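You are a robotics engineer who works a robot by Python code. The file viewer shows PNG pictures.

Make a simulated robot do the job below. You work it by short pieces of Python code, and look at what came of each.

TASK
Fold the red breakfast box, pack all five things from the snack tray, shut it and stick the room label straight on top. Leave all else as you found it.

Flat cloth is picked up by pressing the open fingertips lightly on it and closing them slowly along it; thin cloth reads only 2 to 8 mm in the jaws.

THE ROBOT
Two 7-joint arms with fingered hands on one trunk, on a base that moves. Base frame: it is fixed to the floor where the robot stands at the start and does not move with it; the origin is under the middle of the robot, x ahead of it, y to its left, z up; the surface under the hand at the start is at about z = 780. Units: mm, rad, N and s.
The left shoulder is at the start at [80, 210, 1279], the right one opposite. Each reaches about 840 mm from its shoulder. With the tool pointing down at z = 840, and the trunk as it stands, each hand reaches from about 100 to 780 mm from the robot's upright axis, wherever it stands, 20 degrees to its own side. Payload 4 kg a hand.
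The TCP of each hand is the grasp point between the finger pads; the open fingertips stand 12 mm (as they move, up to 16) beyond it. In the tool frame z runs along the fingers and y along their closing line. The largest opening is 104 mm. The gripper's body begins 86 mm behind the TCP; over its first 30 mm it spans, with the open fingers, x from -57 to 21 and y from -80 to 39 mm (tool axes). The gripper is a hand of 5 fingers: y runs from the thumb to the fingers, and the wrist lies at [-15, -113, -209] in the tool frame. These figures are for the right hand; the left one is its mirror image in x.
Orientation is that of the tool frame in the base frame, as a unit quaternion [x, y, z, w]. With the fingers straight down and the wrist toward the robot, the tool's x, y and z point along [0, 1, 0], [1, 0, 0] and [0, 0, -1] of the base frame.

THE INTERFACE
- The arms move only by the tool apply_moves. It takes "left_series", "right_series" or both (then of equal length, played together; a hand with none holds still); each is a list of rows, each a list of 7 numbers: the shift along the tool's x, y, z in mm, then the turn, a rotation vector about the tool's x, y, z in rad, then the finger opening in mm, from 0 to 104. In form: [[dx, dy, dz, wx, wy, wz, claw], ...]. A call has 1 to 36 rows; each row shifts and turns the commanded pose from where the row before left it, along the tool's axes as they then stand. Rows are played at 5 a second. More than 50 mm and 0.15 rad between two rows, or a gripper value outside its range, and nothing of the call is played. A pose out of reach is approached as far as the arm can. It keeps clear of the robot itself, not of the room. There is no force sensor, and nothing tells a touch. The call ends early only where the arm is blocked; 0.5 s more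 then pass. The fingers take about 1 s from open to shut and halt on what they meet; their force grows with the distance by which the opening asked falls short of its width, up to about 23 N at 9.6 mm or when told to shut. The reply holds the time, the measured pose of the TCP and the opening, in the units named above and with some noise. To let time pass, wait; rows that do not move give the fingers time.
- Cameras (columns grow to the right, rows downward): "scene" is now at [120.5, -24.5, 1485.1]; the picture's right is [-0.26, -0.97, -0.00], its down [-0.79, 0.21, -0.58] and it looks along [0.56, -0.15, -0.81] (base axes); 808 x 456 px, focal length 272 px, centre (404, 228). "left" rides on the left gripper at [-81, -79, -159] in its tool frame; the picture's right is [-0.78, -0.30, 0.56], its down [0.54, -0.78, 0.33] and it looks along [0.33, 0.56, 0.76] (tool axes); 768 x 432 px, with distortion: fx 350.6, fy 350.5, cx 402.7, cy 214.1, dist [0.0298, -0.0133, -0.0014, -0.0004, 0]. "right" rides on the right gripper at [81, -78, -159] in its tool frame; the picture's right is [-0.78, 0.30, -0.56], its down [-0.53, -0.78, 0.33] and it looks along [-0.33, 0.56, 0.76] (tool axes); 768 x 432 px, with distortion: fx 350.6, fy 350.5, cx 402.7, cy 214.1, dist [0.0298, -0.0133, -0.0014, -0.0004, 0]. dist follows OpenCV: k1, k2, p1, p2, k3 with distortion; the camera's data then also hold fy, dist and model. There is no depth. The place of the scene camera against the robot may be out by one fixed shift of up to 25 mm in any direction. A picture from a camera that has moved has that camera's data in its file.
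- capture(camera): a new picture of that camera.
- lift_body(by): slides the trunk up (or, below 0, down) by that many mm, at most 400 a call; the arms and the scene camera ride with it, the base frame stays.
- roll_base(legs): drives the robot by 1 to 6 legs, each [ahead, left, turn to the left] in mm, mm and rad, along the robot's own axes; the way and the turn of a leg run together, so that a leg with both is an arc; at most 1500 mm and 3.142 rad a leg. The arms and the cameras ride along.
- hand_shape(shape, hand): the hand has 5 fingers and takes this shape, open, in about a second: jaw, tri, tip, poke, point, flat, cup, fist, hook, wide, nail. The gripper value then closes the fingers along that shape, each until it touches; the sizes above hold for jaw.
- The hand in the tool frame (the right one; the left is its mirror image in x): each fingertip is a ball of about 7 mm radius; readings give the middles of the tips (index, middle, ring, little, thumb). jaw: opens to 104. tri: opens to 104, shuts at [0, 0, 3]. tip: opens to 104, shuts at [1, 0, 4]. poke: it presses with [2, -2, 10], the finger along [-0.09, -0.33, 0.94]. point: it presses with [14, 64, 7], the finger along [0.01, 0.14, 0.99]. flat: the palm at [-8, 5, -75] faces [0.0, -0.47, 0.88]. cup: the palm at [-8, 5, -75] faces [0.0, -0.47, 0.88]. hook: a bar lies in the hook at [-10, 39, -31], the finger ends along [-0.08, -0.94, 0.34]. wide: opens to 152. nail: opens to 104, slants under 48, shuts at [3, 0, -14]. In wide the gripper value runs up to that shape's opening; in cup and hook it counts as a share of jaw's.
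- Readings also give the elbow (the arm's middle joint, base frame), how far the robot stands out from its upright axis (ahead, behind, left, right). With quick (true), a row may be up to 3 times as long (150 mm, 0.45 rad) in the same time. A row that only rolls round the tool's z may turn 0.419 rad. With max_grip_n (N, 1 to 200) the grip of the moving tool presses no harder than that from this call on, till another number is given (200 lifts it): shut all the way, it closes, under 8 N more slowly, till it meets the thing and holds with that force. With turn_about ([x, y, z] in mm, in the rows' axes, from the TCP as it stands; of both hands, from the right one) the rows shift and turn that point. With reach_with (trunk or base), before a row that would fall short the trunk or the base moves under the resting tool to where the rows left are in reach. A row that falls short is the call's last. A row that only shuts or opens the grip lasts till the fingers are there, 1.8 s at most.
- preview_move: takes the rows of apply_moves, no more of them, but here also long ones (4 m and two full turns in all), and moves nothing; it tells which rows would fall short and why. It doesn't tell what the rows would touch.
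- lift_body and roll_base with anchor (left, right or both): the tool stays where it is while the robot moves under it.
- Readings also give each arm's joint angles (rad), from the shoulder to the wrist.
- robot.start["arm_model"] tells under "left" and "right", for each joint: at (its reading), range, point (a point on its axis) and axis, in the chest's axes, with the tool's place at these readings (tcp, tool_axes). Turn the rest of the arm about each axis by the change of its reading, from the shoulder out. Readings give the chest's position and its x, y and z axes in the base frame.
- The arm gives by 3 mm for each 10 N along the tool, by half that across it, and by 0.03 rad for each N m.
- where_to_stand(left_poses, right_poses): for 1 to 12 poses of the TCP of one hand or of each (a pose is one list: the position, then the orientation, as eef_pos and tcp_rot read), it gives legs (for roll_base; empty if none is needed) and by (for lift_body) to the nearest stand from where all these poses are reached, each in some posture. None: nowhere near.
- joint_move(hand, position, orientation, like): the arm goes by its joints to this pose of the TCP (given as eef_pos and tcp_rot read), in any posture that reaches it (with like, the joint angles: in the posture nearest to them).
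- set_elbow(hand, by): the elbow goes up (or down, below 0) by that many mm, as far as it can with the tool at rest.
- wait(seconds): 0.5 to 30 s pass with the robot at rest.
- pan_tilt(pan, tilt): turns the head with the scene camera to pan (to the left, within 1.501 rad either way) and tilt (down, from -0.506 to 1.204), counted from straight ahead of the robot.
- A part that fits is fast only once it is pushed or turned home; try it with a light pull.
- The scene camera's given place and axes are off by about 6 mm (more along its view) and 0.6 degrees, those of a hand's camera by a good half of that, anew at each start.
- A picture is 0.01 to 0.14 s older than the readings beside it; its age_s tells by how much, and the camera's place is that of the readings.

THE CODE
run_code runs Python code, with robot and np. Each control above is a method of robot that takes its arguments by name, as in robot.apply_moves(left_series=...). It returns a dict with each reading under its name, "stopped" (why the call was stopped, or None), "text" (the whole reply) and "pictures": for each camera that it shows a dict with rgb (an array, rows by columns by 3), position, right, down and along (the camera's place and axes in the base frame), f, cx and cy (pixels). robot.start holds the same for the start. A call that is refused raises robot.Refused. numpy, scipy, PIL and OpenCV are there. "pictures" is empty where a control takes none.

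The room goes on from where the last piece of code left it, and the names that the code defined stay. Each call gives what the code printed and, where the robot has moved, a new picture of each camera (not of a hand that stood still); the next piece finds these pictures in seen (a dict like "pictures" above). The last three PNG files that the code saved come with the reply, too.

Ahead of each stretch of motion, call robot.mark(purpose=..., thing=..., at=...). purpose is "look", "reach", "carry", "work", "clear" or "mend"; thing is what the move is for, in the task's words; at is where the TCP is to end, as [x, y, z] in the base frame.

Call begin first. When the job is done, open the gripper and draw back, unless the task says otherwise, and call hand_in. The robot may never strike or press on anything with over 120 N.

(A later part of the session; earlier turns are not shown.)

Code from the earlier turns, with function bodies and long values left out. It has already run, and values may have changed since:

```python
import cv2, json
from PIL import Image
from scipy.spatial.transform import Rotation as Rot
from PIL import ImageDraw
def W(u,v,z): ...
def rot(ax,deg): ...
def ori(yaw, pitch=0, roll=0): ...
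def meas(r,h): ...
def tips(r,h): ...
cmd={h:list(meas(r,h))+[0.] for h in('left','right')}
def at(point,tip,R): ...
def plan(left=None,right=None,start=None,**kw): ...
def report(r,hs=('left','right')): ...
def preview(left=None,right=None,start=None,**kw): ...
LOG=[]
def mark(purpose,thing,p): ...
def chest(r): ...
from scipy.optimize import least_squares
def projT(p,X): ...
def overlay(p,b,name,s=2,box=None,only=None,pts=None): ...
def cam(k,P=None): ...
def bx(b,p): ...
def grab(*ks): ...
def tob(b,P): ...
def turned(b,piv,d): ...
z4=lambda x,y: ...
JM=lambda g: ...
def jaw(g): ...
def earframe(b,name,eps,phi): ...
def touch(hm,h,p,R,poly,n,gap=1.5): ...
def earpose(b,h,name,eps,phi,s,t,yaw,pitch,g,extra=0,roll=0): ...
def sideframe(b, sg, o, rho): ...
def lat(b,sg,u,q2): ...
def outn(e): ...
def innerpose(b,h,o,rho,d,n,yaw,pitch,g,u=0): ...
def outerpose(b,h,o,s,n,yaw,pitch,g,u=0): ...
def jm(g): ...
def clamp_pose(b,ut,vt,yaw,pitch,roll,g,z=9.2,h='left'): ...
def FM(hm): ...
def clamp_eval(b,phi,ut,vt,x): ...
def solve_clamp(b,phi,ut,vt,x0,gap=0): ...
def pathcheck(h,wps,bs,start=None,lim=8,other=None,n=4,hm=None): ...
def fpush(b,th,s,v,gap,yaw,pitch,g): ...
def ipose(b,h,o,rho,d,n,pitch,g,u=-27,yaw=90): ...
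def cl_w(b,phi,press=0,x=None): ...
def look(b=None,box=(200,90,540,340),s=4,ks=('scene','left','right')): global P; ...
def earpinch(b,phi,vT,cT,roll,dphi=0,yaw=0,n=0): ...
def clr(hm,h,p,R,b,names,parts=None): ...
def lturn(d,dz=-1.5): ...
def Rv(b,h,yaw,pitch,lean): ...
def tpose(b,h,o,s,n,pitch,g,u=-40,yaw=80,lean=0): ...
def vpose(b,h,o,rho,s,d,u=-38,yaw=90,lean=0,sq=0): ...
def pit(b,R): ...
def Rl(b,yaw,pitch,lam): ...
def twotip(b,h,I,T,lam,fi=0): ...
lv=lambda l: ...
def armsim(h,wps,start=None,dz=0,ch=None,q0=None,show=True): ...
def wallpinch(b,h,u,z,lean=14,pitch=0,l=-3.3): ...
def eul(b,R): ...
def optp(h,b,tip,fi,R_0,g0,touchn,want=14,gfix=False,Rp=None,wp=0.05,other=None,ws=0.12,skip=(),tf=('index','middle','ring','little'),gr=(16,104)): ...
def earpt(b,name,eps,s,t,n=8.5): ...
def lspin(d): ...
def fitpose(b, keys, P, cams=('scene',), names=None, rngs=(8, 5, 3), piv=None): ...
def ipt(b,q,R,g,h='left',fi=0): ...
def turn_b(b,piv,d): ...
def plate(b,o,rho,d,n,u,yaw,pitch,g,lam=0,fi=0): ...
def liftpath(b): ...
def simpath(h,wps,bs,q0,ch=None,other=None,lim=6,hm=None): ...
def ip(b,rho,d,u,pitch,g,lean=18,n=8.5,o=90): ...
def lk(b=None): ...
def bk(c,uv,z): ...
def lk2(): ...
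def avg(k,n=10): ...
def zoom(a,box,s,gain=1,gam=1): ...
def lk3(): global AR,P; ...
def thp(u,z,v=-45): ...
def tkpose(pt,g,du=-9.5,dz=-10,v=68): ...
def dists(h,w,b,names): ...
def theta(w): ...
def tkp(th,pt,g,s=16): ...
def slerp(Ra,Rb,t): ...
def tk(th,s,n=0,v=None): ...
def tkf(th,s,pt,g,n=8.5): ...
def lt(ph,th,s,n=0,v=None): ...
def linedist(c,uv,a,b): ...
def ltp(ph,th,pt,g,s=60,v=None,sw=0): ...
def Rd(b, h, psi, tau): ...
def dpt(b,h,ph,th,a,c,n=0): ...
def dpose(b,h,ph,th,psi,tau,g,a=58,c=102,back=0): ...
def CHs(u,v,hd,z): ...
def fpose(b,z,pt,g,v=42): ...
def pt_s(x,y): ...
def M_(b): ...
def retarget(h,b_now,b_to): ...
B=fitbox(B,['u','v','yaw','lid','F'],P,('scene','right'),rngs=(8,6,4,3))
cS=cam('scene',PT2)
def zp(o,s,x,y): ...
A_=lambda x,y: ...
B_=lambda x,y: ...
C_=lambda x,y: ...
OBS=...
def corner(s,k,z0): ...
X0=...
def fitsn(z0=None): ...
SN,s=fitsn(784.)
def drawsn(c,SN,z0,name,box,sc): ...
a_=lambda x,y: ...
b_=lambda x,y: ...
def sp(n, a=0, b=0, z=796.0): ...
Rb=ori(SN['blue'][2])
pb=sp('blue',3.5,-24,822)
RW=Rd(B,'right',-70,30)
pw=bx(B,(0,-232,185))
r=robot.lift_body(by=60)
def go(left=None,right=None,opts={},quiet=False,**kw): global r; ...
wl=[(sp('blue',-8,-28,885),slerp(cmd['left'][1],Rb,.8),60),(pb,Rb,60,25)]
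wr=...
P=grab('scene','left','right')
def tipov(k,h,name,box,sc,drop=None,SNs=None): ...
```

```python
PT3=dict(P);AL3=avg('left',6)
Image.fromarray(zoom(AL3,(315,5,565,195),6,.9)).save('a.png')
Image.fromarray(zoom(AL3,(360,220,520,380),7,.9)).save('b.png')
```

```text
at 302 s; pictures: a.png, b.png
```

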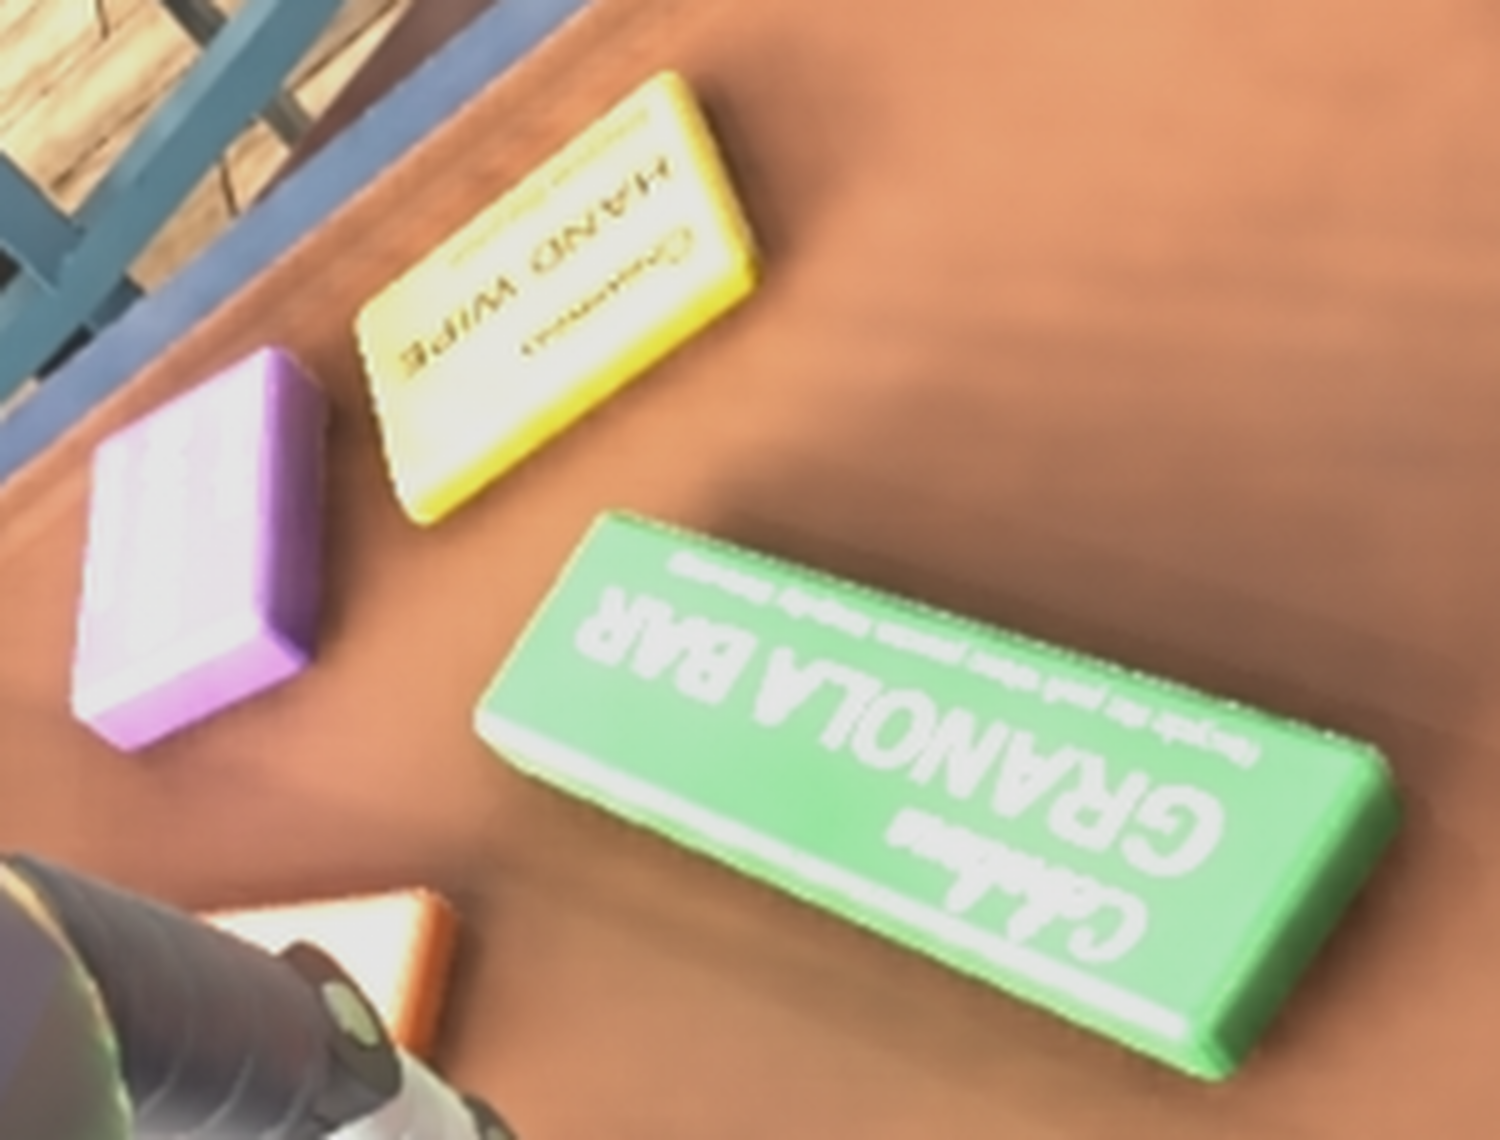

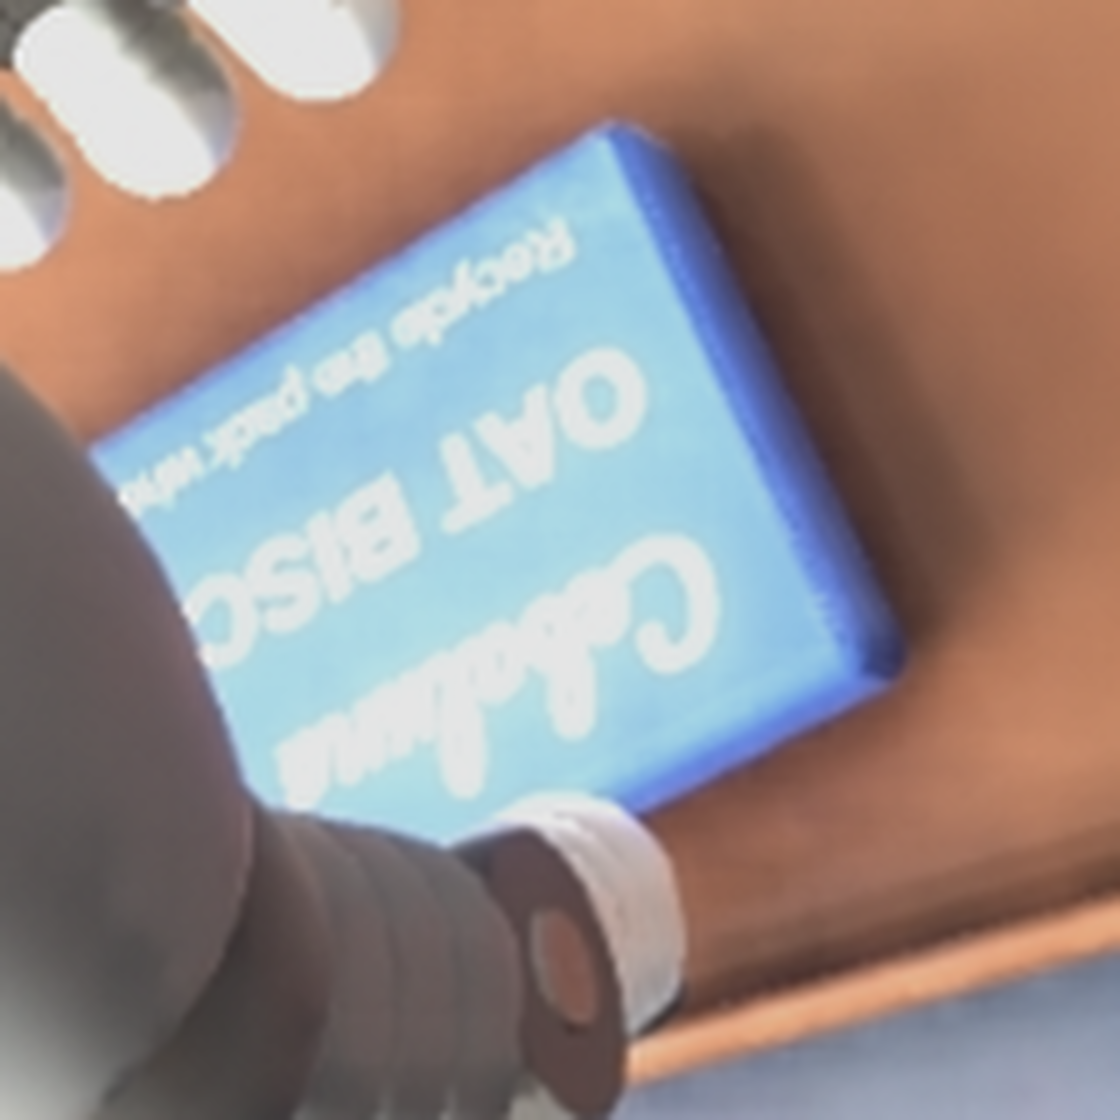

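```python
cL3=cam('left',PT3)
D_=lambda x,y:(cL3,zp((315,5),6,x,y));E_=lambda x,y:(cL3,zp((360,220),7,x,y))
OBS['green']+=[((1,1,1),D_(605,505)),((-1,1,1),D_(468,718)),((-1,-1,1),D_(1195,1055)),((1,-1,1),D_(1378,745)),((-1,-1,0),D_(1228,1088)),((1,-1,0),D_(1408,808))]
OBS['yellow']+=[((1,1,1),D_(350,315)),((1,-1,1),D_(675,62)),((-1,1,0),D_(425,532)),((-1,-1,0),D_(765,285))]
OBS['purple']+=[((1,1,1),D_(92,445)),((1,-1,1),D_(272,340)),((-1,-1,1),D_(262,617)),((-1,1,1),D_(70,712)),((-1,1,0),D_(125,755)),((-1,-1,0),D_(315,665)),((1,-1,0),D_(332,392))]
OBS['orange']+=[((1,-1,1),D_(422,885)),((1,-1,0),D_(462,915))]
OBS['blue']+=[((1,-1,1),E_(615,115)),((-1,-1,1),E_(860,660)),((-1,-1,0),E_(915,678)),((1,-1,0),E_(680,155))]
def fitsn(z0=None):
    names=list(OBS)
    def f(x):
        z=x[-1] if z0 is None else z0
        return np.concatenate([(projT(c,corner(x[6*i:6*i+6],k,z))[0]-uv)*(.6 if c is cS else 1) for i,n in enumerate(names) for k,(c,uv) in OBS[n]]+[[1e-3*(x[-1]-784)]])
    s=least_squares(f,np.r_[np.concatenate([X0[n] for n in names]),784.]);print('z0',s.x[-1],'rms',np.sqrt((s.fun**2).mean()))
    o={n:s.x[6*i:6*i+6] for i,n in enumerate(names)}
    for n in names: print(n,o[n].round(1).tolist())
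    return o,s
SN2,s=fitsn()
for z in (789,791,793):
    print(z,[bk(cL3,E_(*uv)[1],z).round(1).tolist() for uv in ((640,1040),(1110,895),(640,1085),(1110,945))])
print([bk(cL3,E_(*uv)[1],788).round(1).tolist() for uv in ((640,815),(880,690))])
```

```text
z0 782.5800781210964 rms 0.7527617401601708
green [289.4, 748.4, -54.7, 33.1, 114.3, 10.7]
yellow [397.9, 768.9, -0.5, 42.7, 59.0, 7.0]
purple [396.1, 834.4, -13.5, 53.1, 38.5, 13.1]
orange [317.2, 856.9, -27.5, 28.1, 96.2, 8.4]
blue [186.8, 817.3, 7.2, 50.7, 86.3, 10.4]
789 [[146.6, 800.1, 789.0], [147.1, 761.0, 789.0], [143.6, 801.1, 789.0], [144.0, 762.2, 789.0]]
791 [[146.4, 799.2, 791.0], [146.9, 760.5, 791.0], [143.4, 800.1, 791.0], [143.8, 761.7, 791.0]]
793 [[146.2, 798.2, 793.0], [146.7, 759.9, 793.0], [143.2, 799.1, 793.0], [143.6, 761.1, 793.0]]
[[162.6, 795.6, 788.0], [165.7, 773.0, 788.0]]
at 302 s; pictures: none, as the robot has not moved
```

```python
SN=SN2
p=cmd['left'][0]+[2.0,0.3,0];p[2]=796.
go([(p+[0,0,8],Rb,60,20),(p,Rb,60,8)])
go([(p,Rb,0)],opts=dict(max_grip_n=10))
P=grab('left');tipov('left','left','l.png',(300,150,600,432),4)
```

```text
rows 2
t 303.4 stopped None
left tcp [193.9 792.4 798.6] err [-0.7 -1.   2.6] roterr [ 0.   0.3 -0. ] gap 59.0 q [0.791, 0.335, -0.503, 1.585, -0.023, -1.262, 0.307] elbow [-196.  847.  900.]
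   tips [[231.3, 791.2, 794.6], [229.2, 808.0, 794.4], [228.1, 825.0, 797.3], [228.8, 837.9, 810.8], [157.3, 787.9, 795.5]]
   tool [[-5.8, 37.0, 3.8], [11.1, 37.0, 4.0], [28.1, 38.0, 1.2], [40.9, 40.2, -12.3], [0.0, -36.8, 3.3]]
rows 1
t 304.8 stopped None
left tcp [193.8 792.8 799. ] err [-0.7 -0.6  3. ] roterr [ 0.   0.3 -0. ] gap 46.5 q [0.792, 0.335, -0.503, 1.587, -0.021, -1.264, 0.305] elbow [-196.  847.  900.]
   tips [[224.4, 790.4, 794.9], [222.9, 807.5, 794.3], [219.0, 824.4, 799.0], [216.1, 837.3, 810.9], [161.5, 788.2, 796.0]]
   tool [[-6.2, 30.1, 4.0], [11.0, 30.7, 4.6], [28.2, 28.9, -0.1], [41.4, 27.5, -12.0], [-0.6, -32.6, 3.1]]
at 305 s; pictures: scene, left, l.png
```

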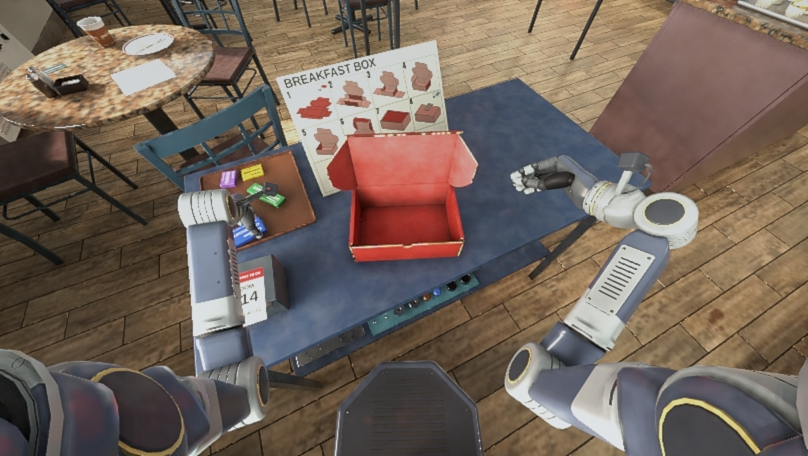

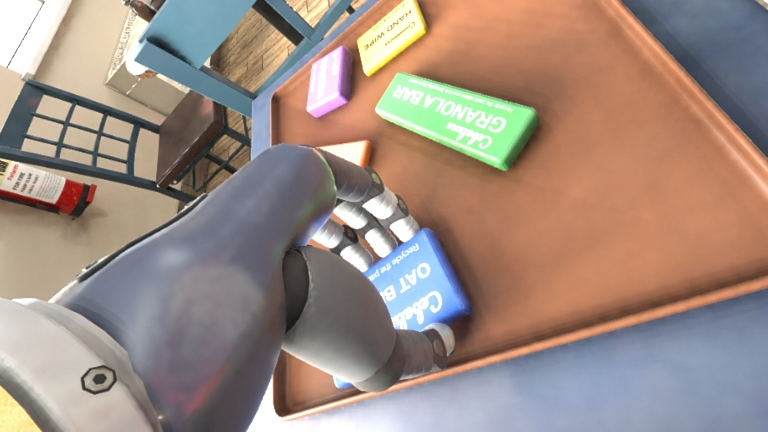

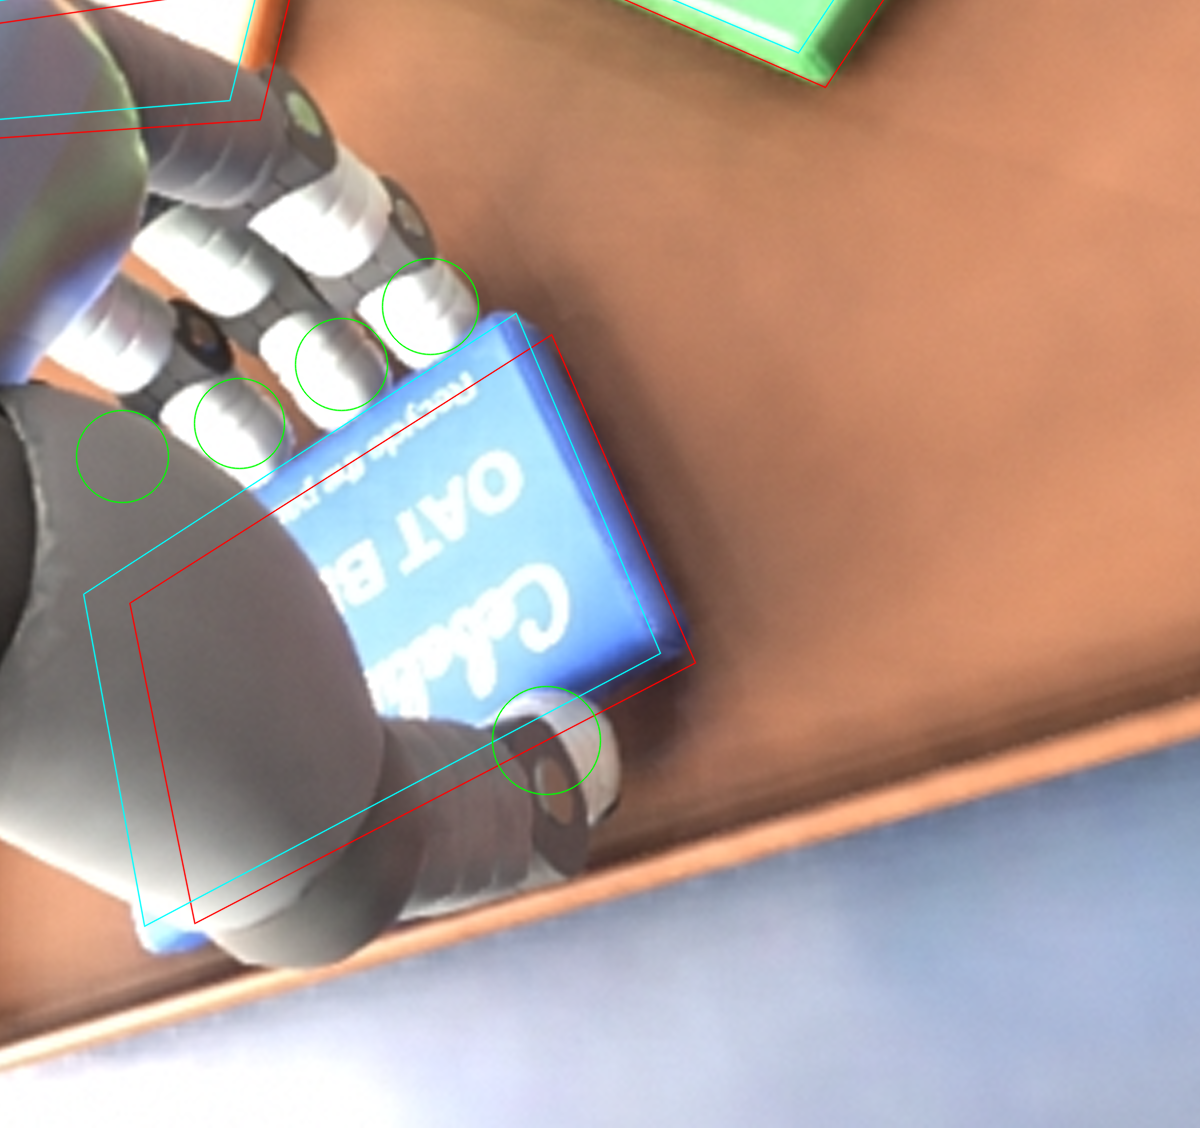

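```python
RBx=ori(B['yaw'])
tgt=bx(B,(-5,32,16.5))
mark('carry','oat biscuits',tgt)
p=cmd['left'][0].copy()
wl=[(p+[0,0,14],Rb,0,10),(p+[0,-10,75],Rb,0,30)]
w2=[(np.array([110,700,900.]),slerp(Rb,RBx,.5),0),(bx(B,(-62,140,122)),RBx,0),(bx(B,(-25,50,115)),RBx,0),(bx(B,(-5,32,85)),RBx,0)]
pathcheck('left',wl+w2,[B]*6,lim=20,hm=jm(48))
go(wl)
P=grab('left');tipov('left','left','l.png',(300,150,600,432),4)
```

```text
0 0.25 ['middle/TABLE 8']
    0 0.5 ['middle/TABLE 12']
    0 0.75 ['middle/TABLE 16']
0 [195. 793. 810.] 0 ['middle/TABLE 19'] ik 0.0 [ 0.79  0.35 -0.5   1.6  -0.02 -1.29  0.31]
1 [195. 783. 871.] 0 [] ik 0.0 [ 0.74  0.47 -0.49  1.7   0.01 -1.49  0.34]
2 [110. 700. 900.] 0 [] ik 0.0 [ 0.66  0.35 -0.6   2.    0.03 -1.66  0.28]
    3 0.75 ['index/DL 17']
3 [ 17. 602. 903.] 0 [] ik 0.0 [ 0.46  0.27 -0.78  2.14 -0.05 -1.73  0.37]
    4 0.25 ['ring/DL 17']
4 [ 15. 505. 896.] 0 [] ik 0.0 [ 0.15  0.48 -0.79  1.88 -0.06 -1.72  0.68]
5 [ 27. 480. 866.] 0 [] ik 0.0 [ 0.11  0.49 -0.8   1.74 -0.08 -1.6   0.72]
rows 4
t 306.1 stopped None
left tcp [195.  782.9 874.1] err [ 0.4 -0.5  3.1] roterr [-0.1  0.3  0. ] gap 46.0 q [0.761, 0.475, -0.51, 1.702, 0.024, -1.506, 0.347] elbow [-160.  858.  916.]
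   tips [[225.6, 780.5, 869.9], [224.0, 797.6, 869.3], [219.3, 814.0, 874.3], [217.2, 827.4, 885.9], [162.7, 778.3, 871.2]]
   tool [[-6.2, 30.1, 4.0], [11.0, 30.7, 4.6], [27.8, 28.0, -0.4], [41.4, 27.5, -12.0], [-0.6, -32.6, 3.1]]
at 306 s; pictures: scene, left, l.png
```

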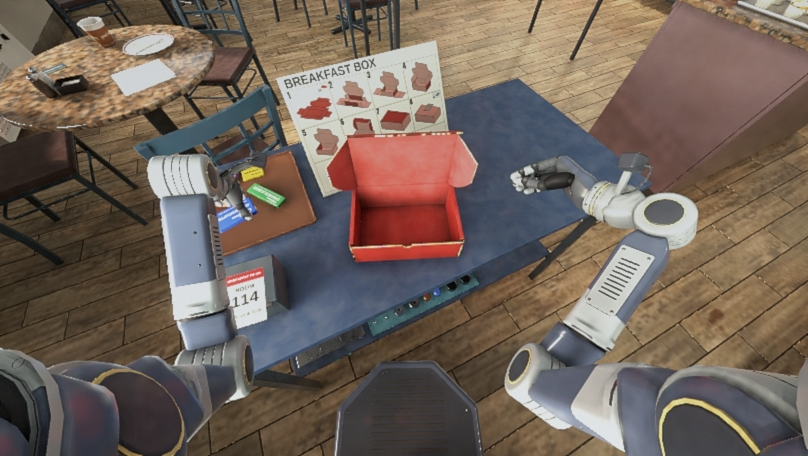

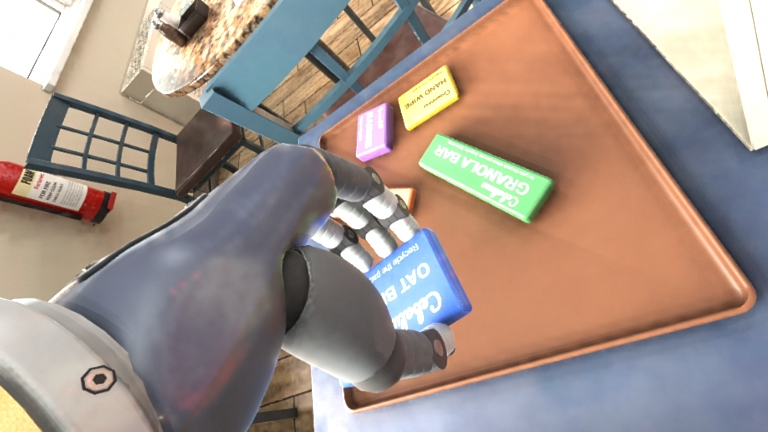

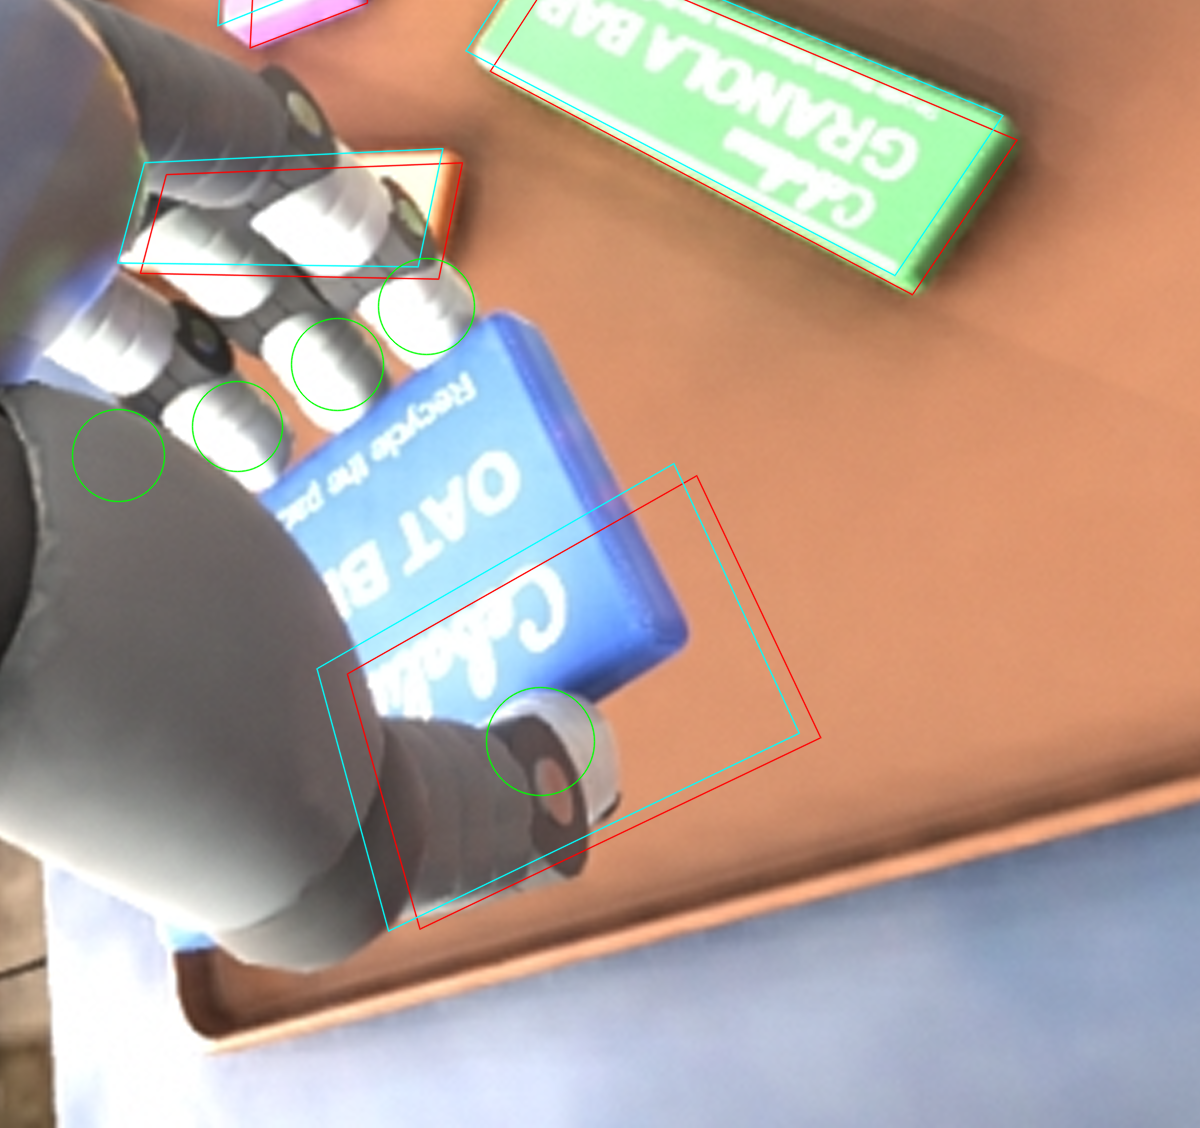

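```python
def sync(h,tol=1.5):
    p,R=meas(r,h)
    if np.linalg.norm(p-cmd[h][0])>tol: print('sync',h,(p-cmd[h][0]).round(1));cmd[h][0]=p
    if Rot.from_matrix(R@cmd[h][1].T).magnitude()>0.015: print('sync rot');cmd[h][1]=R
sync('left')
tgt=bx(B,(-5,31,18.5))
w2=[(np.array([110,700,900.]),slerp(Rb,RBx,.5),0),(bx(B,(-68,140,122)),RBx,0),(bx(B,(-28,48,116)),RBx,0),(bx(B,(-6,31,80)),RBx,0,30),(tgt+[0,0,14],RBx,0,25),(tgt,RBx,0,10)]
go(w2)
look(B,box=(300,120,500,280),s=6,ks=('scene',))
```

```text
sync left [ 0.4 -0.5  3.1]
rows 14
t 309.2 stopped None
left tcp [ 27.1 477.5 797.8] err [ 0.9 -1.7 -2. ] roterr [-0.1  0.1 -0. ] gap 45.8 q [0.185, 0.37, -0.88, 1.637, -0.148, -1.395, 0.756] elbow [-173.  802.  901.]
   tips [[52.3, 459.9, 793.8], [58.1, 475.9, 794.9], [63.7, 491.5, 797.4], [68.7, 504.7, 809.7], [-3.1, 490.9, 794.8]]
   tool [[-6.2, 30.1, 4.0], [10.8, 29.1, 2.9], [27.3, 28.1, 0.3], [41.4, 27.5, -12.0], [0.3, -33.0, 3.0]]
at 309 s; pictures: scene, left, s.png
```

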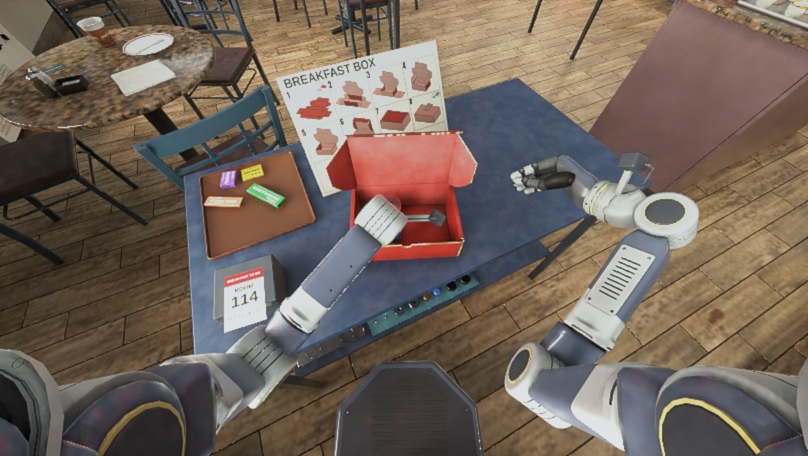

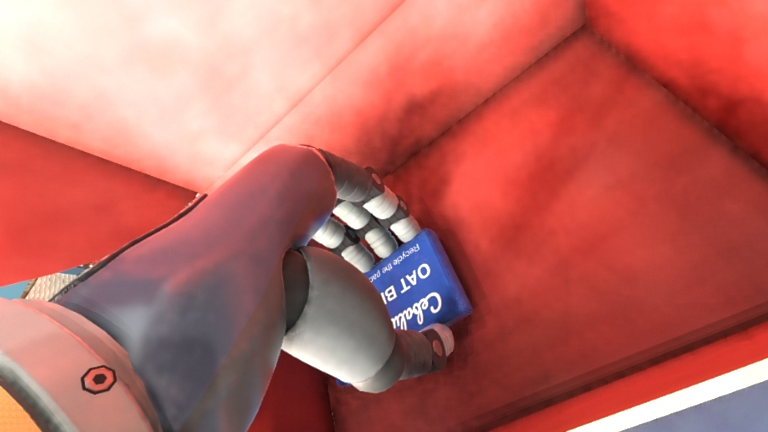

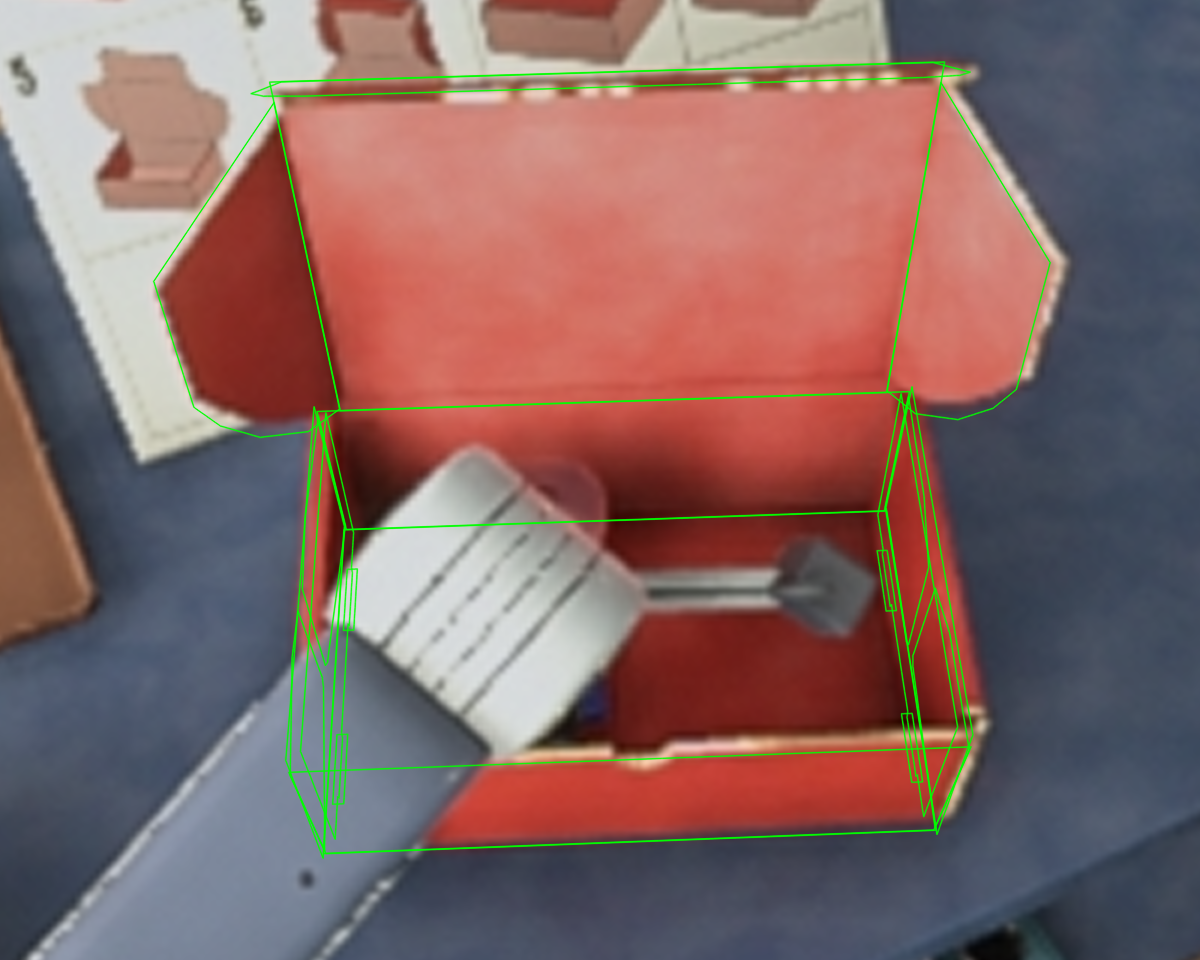

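```python
p=cmd['left'][0].copy()
mark('clear','oat biscuits',bx(B,(-28,48,116)))
go([(p,RBx,58)],quiet=True)
Rg=ori(SN['green'][2]);pg=sp('green',0,-3,795.5)
mark('reach','granola bar',pg)
wl=[(p+[0,0,25],RBx,58,20),(bx(B,(-9,31,85)),RBx,58,35),(bx(B,(-32,50,114)),RBx,52),(bx(B,(-70,140,120)),RBx,46),(np.array([120,715,890.]),slerp(RBx,Rg,.35),46),(pg+[-25,0,55],slerp(RBx,Rg,.92),46),(pg+[0,0,18],Rg,46,25),(pg,Rg,46,12)]
pathcheck('left',wl,[B]*8,lim=14)
go(wl)
P=grab('left','right');tipov('left','left','l.png',(300,150,600,432),4)
```

```text
0 0.25 ['middle/base 13']
0 [ 26. 479. 825.] 58 [] ik 0.0 [ 0.17  0.42 -0.87  1.68 -0.12 -1.47  0.74]
1 [ 22. 481. 866.] 58 [] ik 0.0 [ 0.14  0.49 -0.84  1.76 -0.07 -1.61  0.74]
2 [  9. 507. 895.] 52 [] ik 0.0 [ 0.18  0.47 -0.83  1.9  -0.06 -1.73  0.69]
3 [ 10. 605. 901.] 46 [] ik 0.0 [ 0.44  0.22 -0.74  2.17 -0.07 -1.72  0.34]
4 [120. 715. 890.] 46 [] ik 0.0 [ 0.79  0.38 -0.49  1.89  0.43 -1.6  -0.28]
5 [262. 747. 850.] 46 [] ik 0.0 [ 0.71  0.79 -0.38  1.09  0.75 -1.39 -0.82]
6 [287. 747. 814.] 46 [] ik 0.0 [ 0.67  0.86 -0.36  0.84  0.8  -1.27 -0.97]
    7 0.5 ['middle/TABLE 14']
    7 0.75 ['middle/TABLE 9']
7 [287. 747. 796.] 46 ['middle/TABLE 4'] ik 0.0 [ 0.66  0.84 -0.36  0.8   0.8  -1.23 -1.  ]
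rows 17
t 314.4 stopped None
left tcp [286.8 747.5 796.7] err [-0.2  0.8  1.2] roterr [-0.2 -0.1  0.1] gap 46.4 q [0.702, 0.848, -0.445, 0.812, 0.857, -1.216, -0.984] elbow [-67. 872. 975.]
   tips [[299.5, 719.3, 792.2], [313.4, 729.3, 792.7], [326.3, 738.3, 796.8], [340.8, 744.8, 808.7], [269.4, 772.4, 794.5]]
   tool [[-6.0, 30.3, 4.6], [11.1, 30.2, 4.1], [26.9, 30.4, 0.0], [42.4, 33.5, -11.9], [0.3, -30.4, 2.1]]
at 314 s; pictures: scene, left, l.png
```

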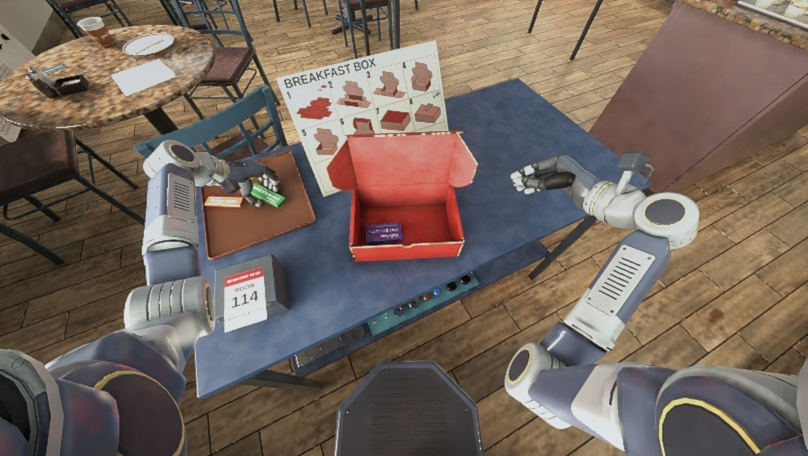

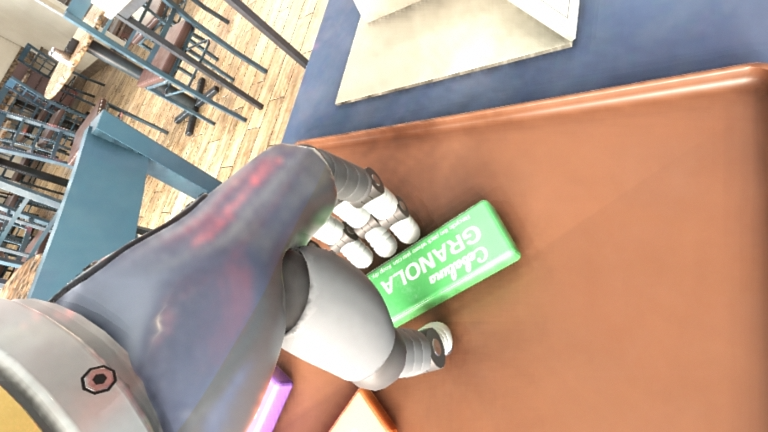

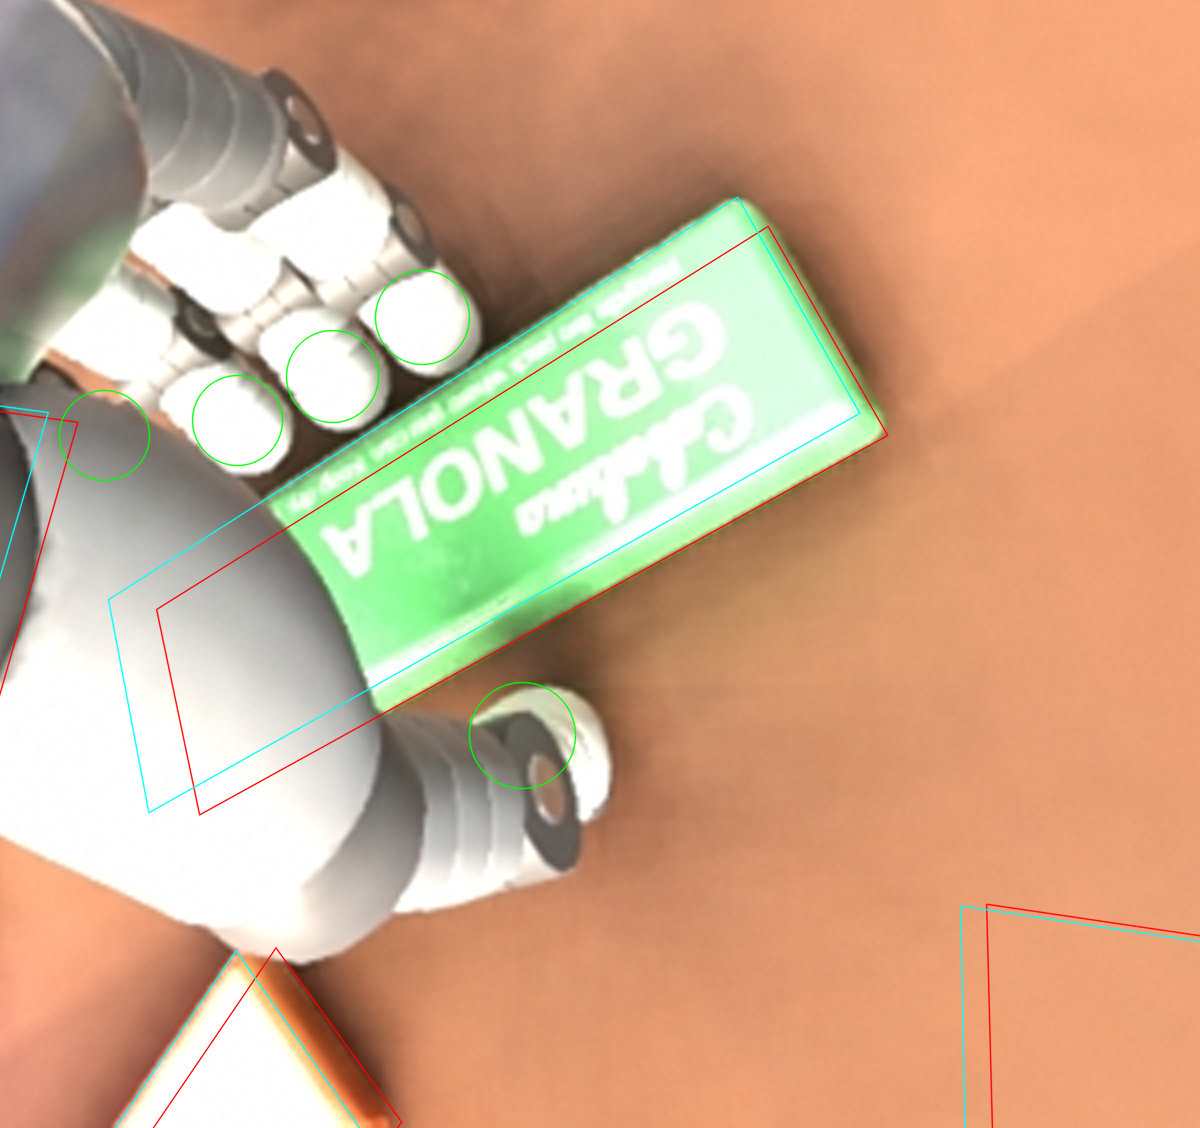

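```python
go([(pg,Rg,0)],opts=dict(max_grip_n=10))
P=grab('scene','left','right');cs_=cam('scene',P)
def boxview(c,z,name,s=4):
    us=110-(np.arange(220*s)+.5)/s;vs=150-(np.arange(300*s)+.5)/s;U,V=np.meshgrid(us,vs,indexing='ij')
    X=bx(B,(0,0,0))+np.c_[U.ravel(),V.ravel(),np.full(U.size,z)]@rot('z',B['yaw']).T
    uv=projT(c,X).reshape(len(us),len(vs),2).astype(np.float32);o=cv2.remap(c['rgb'],uv[...,0],uv[...,1],cv2.INTER_CUBIC)
    o=(np.clip(o/255.*1.15,0,1)**.7*255).astype(np.uint8);I=Image.fromarray(o);D=ImageDraw.Draw(I,'RGBA')
    for x in range(-100,101,20): D.line([(0,(110-x)*s),(300*s,(110-x)*s)],fill=(255,255,255,60));D.text((2,(110-x)*s),str(x),fill=(255,255,0))
    for y in range(-140,141,20): D.line([((150-y)*s,0),((150-y)*s,220*s)],fill=(255,255,255,60));D.text(((150-y)*s+2,2),str(y),fill=(255,255,0))
    I.save(name)
boxview(cs_,8,'s.png')
```

```text
rows 1
t 315.1 stopped None
left tcp [287.2 747.5 797. ] err [0.2 0.8 1.5] roterr [-0.1 -0.1  0.1] gap 31.9 q [0.702, 0.85, -0.445, 0.813, 0.855, -1.216, -0.983] elbow [-65. 871. 976.]
   tips [[294.7, 726.4, 793.4], [308.5, 735.6, 793.1], [322.6, 745.2, 797.4], [338.1, 749.3, 809.0], [271.1, 770.1, 794.2]]
   tool [[-6.1, 21.5, 3.6], [10.5, 22.0, 3.9], [27.5, 22.4, -0.4], [42.5, 28.0, -12.0], [0.0, -27.8, 2.7]]
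at 315 s; pictures: scene, left, s.png
```

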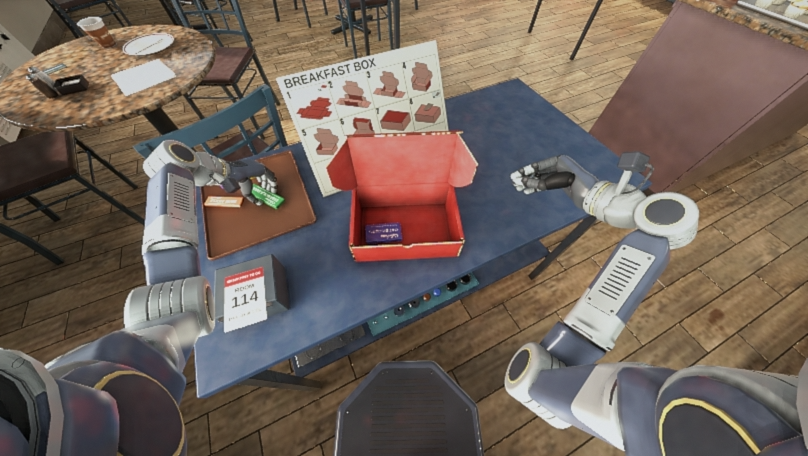

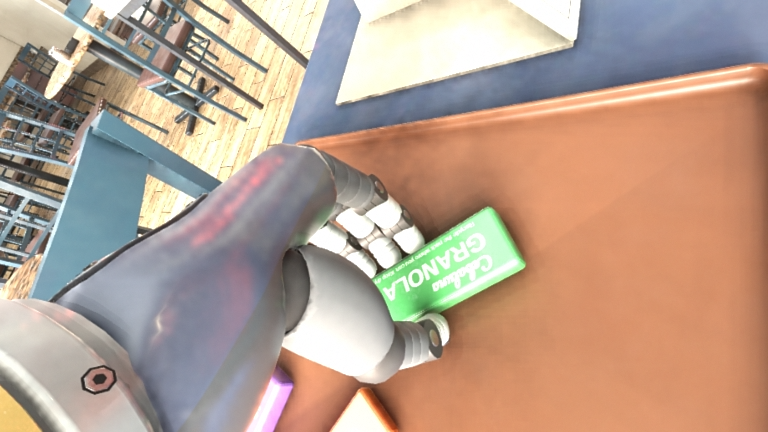

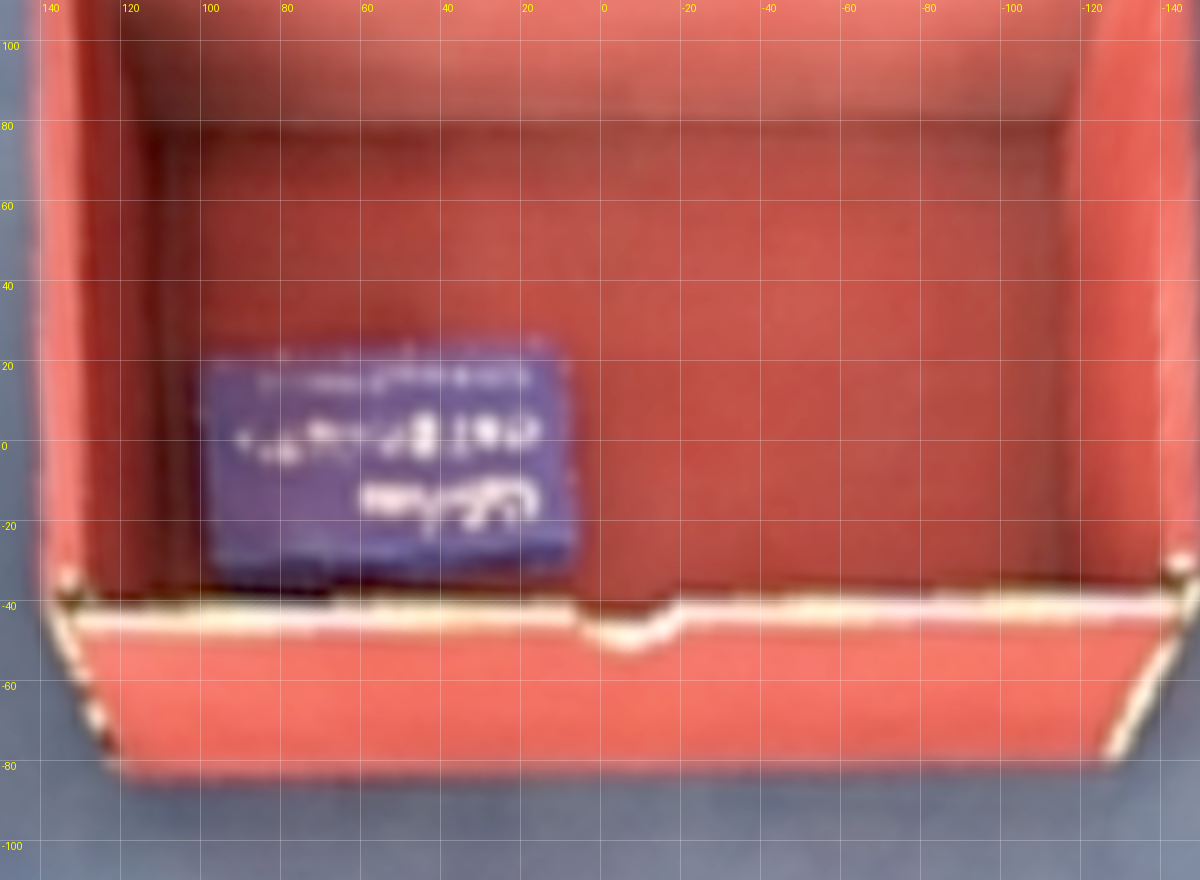

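```python
B.update(u=18.5-2.5*0.3955,v=448.8-2.5*0.918,yaw=-22.8,DL=53,DR=63)
for pt in (10,15,20,25):
  for u in (38,42,46):
    R=ori(B['yaw'],pt);p=at(bx(B,(u,-28,1.3+6.5+17*np.sin(np.radians(pt)))),(0,-3,7),R)
    print(pt,u,tob(B,p).round(1),[dists('left',(p,R,g),B,['F','B','lid','base']) for g in (42,)])
```

```text
10 38 [ 39.7 -28.   18.2] [{'F': ('flange0', np.float64(41.8)), 'B': ('middle6', np.float64(-9.6)), 'lid': ('middle2', np.float64(1.4)), 'base': ('thumb5', np.float64(1.9))}]
10 42 [ 43.7 -28.   18.2] [{'F': ('flange1', np.float64(44.7)), 'B': ('index3', np.float64(-9.9)), 'lid': ('ring2', np.float64(-1.4)), 'base': ('thumb5', np.float64(1.9))}]
10 46 [ 47.7 -28.   18.2] [{'F': ('flange1', np.float64(46.8)), 'B': ('middle2', np.float64(-9.6)), 'lid': ('ring2', np.float64(-4.7)), 'base': ('thumb5', np.float64(1.9))}]
15 38 [ 39.1 -28.   19.7] [{'F': ('flange0', np.float64(31.0)), 'B': ('middle4', np.float64(-9.5)), 'lid': ('ring3', np.float64(2.5)), 'base': ('thumb5', np.float64(1.0))}]
15 42 [ 43.1 -28.   19.7] [{'F': ('flange1', np.float64(33.2)), 'B': ('middle6', np.float64(-9.2)), 'lid': ('ring3', np.float64(-0.5)), 'base': ('thumb5', np.float64(1.0))}]
15 46 [ 47.1 -28.   19.7] [{'F': ('flange1', np.float64(34.9)), 'B': ('middle3', np.float64(-10.2)), 'lid': ('middle2', np.float64(-3.0)), 'base': ('thumb5', np.float64(1.0))}]
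20 38 [ 38.4 -28.   21.2] [{'F': ('flange0', np.float64(20.1)), 'B': ('middle4', np.float64(-4.9)), 'lid': ('ring4', np.float64(2.4)), 'base': ('thumb5', np.float64(0.2))}]
20 42 [ 42.4 -28.   21.2] [{'F': ('flange1', np.float64(21.8)), 'B': ('middle4', np.float64(-8.9)), 'lid': ('ring4', np.float64(0.4)), 'base': ('thumb5', np.float64(0.2))}]
20 46 [ 46.4 -28.   21.2] [{'F': ('flange1', np.float64(23.1)), 'B': ('ring4', np.float64(-9.9)), 'lid': ('middle3', np.float64(-1.8)), 'base': ('thumb5', np.float64(0.2))}]
25 38 [ 37.8 -28.   22.6] [{'F': ('flange0', np.float64(9.1)), 'B': ('middle4', np.float64(-0.0)), 'lid': ('middle4', np.float64(3.9)), 'base': ('thumb5', np.float64(-0.7))}]
25 42 [ 41.8 -28.   22.6] [{'F': ('flange1', np.float64(10.8)), 'B': ('middle4', np.float64(-4.0)), 'lid': ('ring4', np.float64(0.4)), 'base': ('thumb5', np.float64(-0.7))}]
25 46 [ 45.8 -28.   22.6] [{'F': ('flange1', np.float64(11.6)), 'B': ('middle4', np.float64(-8.0)), 'lid': ('ring4', np.float64(-2.7)), 'base': ('thumb5', np.float64(-0.7))}]
at 315 s; pictures: none, as the robot has not moved
```

```python
RBx=ori(B['yaw'])
def carry(tb,Rp,g=0,vias=None):
    p=cmd['left'][0].copy();tgt=bx(B,tb)
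    d=np.array([120,715.])-p[:2];d/=np.linalg.norm(d)
    wl=[(p+[0,0,14],Rp,g,12),(p+np.r_[d*25,60],slerp(Rp,RBx,.08),g,32),(np.array([120,712,897.]),slerp(Rp,RBx,.65),g),(bx(B,(-68,142,122)),RBx,g),(bx(B,(-30,tb[1]+min(18,60-tb[1]*.9) if tb[1]>0 else tb[1]+45,118)),RBx,g),(bx(B,(tb[0]-1,tb[1],84)),RBx,g,30),(tgt+[0,0,13],RBx,g,25),(tgt,RBx,g,10)]
    return wl
wl=carry((-2,41,29),Rg)
pathcheck('left',wl,[B]*8,lim=14,hm=jm(34))
mark('carry','granola bar',wl[-1][0])
go(wl)
P=grab('left','right','scene')
```

```text
0 0.25 ['middle/TABLE 8']
    0 0.5 ['middle/TABLE 12']
0 [287. 747. 810.] 0 [] ik 0.0 [ 0.7   0.86 -0.45  0.83  0.85 -1.24 -0.96]
1 [262. 742. 856.] 0 [] ik 0.0 [ 0.74  0.81 -0.46  1.1   0.79 -1.37 -0.78]
2 [120. 712. 897.] 0 [] ik 0.0 [ 0.76  0.39 -0.48  1.9   0.42 -1.62 -0.26]
3 [ 10. 604. 903.] 0 [] ik 0.0 [ 0.42  0.23 -0.73  2.16 -0.08 -1.73  0.35]
4 [ 13. 513. 899.] 0 [] ik 0.0 [ 0.13  0.45 -0.75  1.91 -0.09 -1.74  0.65]
5 [ 31. 485. 865.] 0 [] ik 0.0 [ 0.1   0.47 -0.75  1.75 -0.1  -1.59  0.69]
6 [ 32. 485. 823.] 0 [] ik 0.0 [ 0.13  0.38 -0.78  1.68 -0.15 -1.46  0.7 ]
7 [ 32. 485. 810.] 0 [] ik 0.0 [ 0.14  0.36 -0.78  1.66 -0.16 -1.42  0.7 ]
rows 18
t 319.2 stopped None
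left tcp [ 30.  484.7 809.4] err [-1.5 -0.4 -0.9] roterr [0.1 0.4 0.2] gap 26.4 q [0.216, 0.386, -0.89, 1.662, -0.126, -1.426, 0.745] elbow [-170.  802.  907.]
   tips [[45.4, 471.9, 805.3], [51.2, 487.9, 805.3], [57.8, 502.1, 808.6], [61.6, 517.7, 821.5], [7.3, 495.1, 806.5]]
   tool [[-5.9, 19.1, 4.0], [11.1, 18.3, 4.0], [26.8, 19.0, 0.6], [42.6, 16.4, -12.3], [0.9, -25.0, 3.1]]
at 319 s; pictures: scene, left
```

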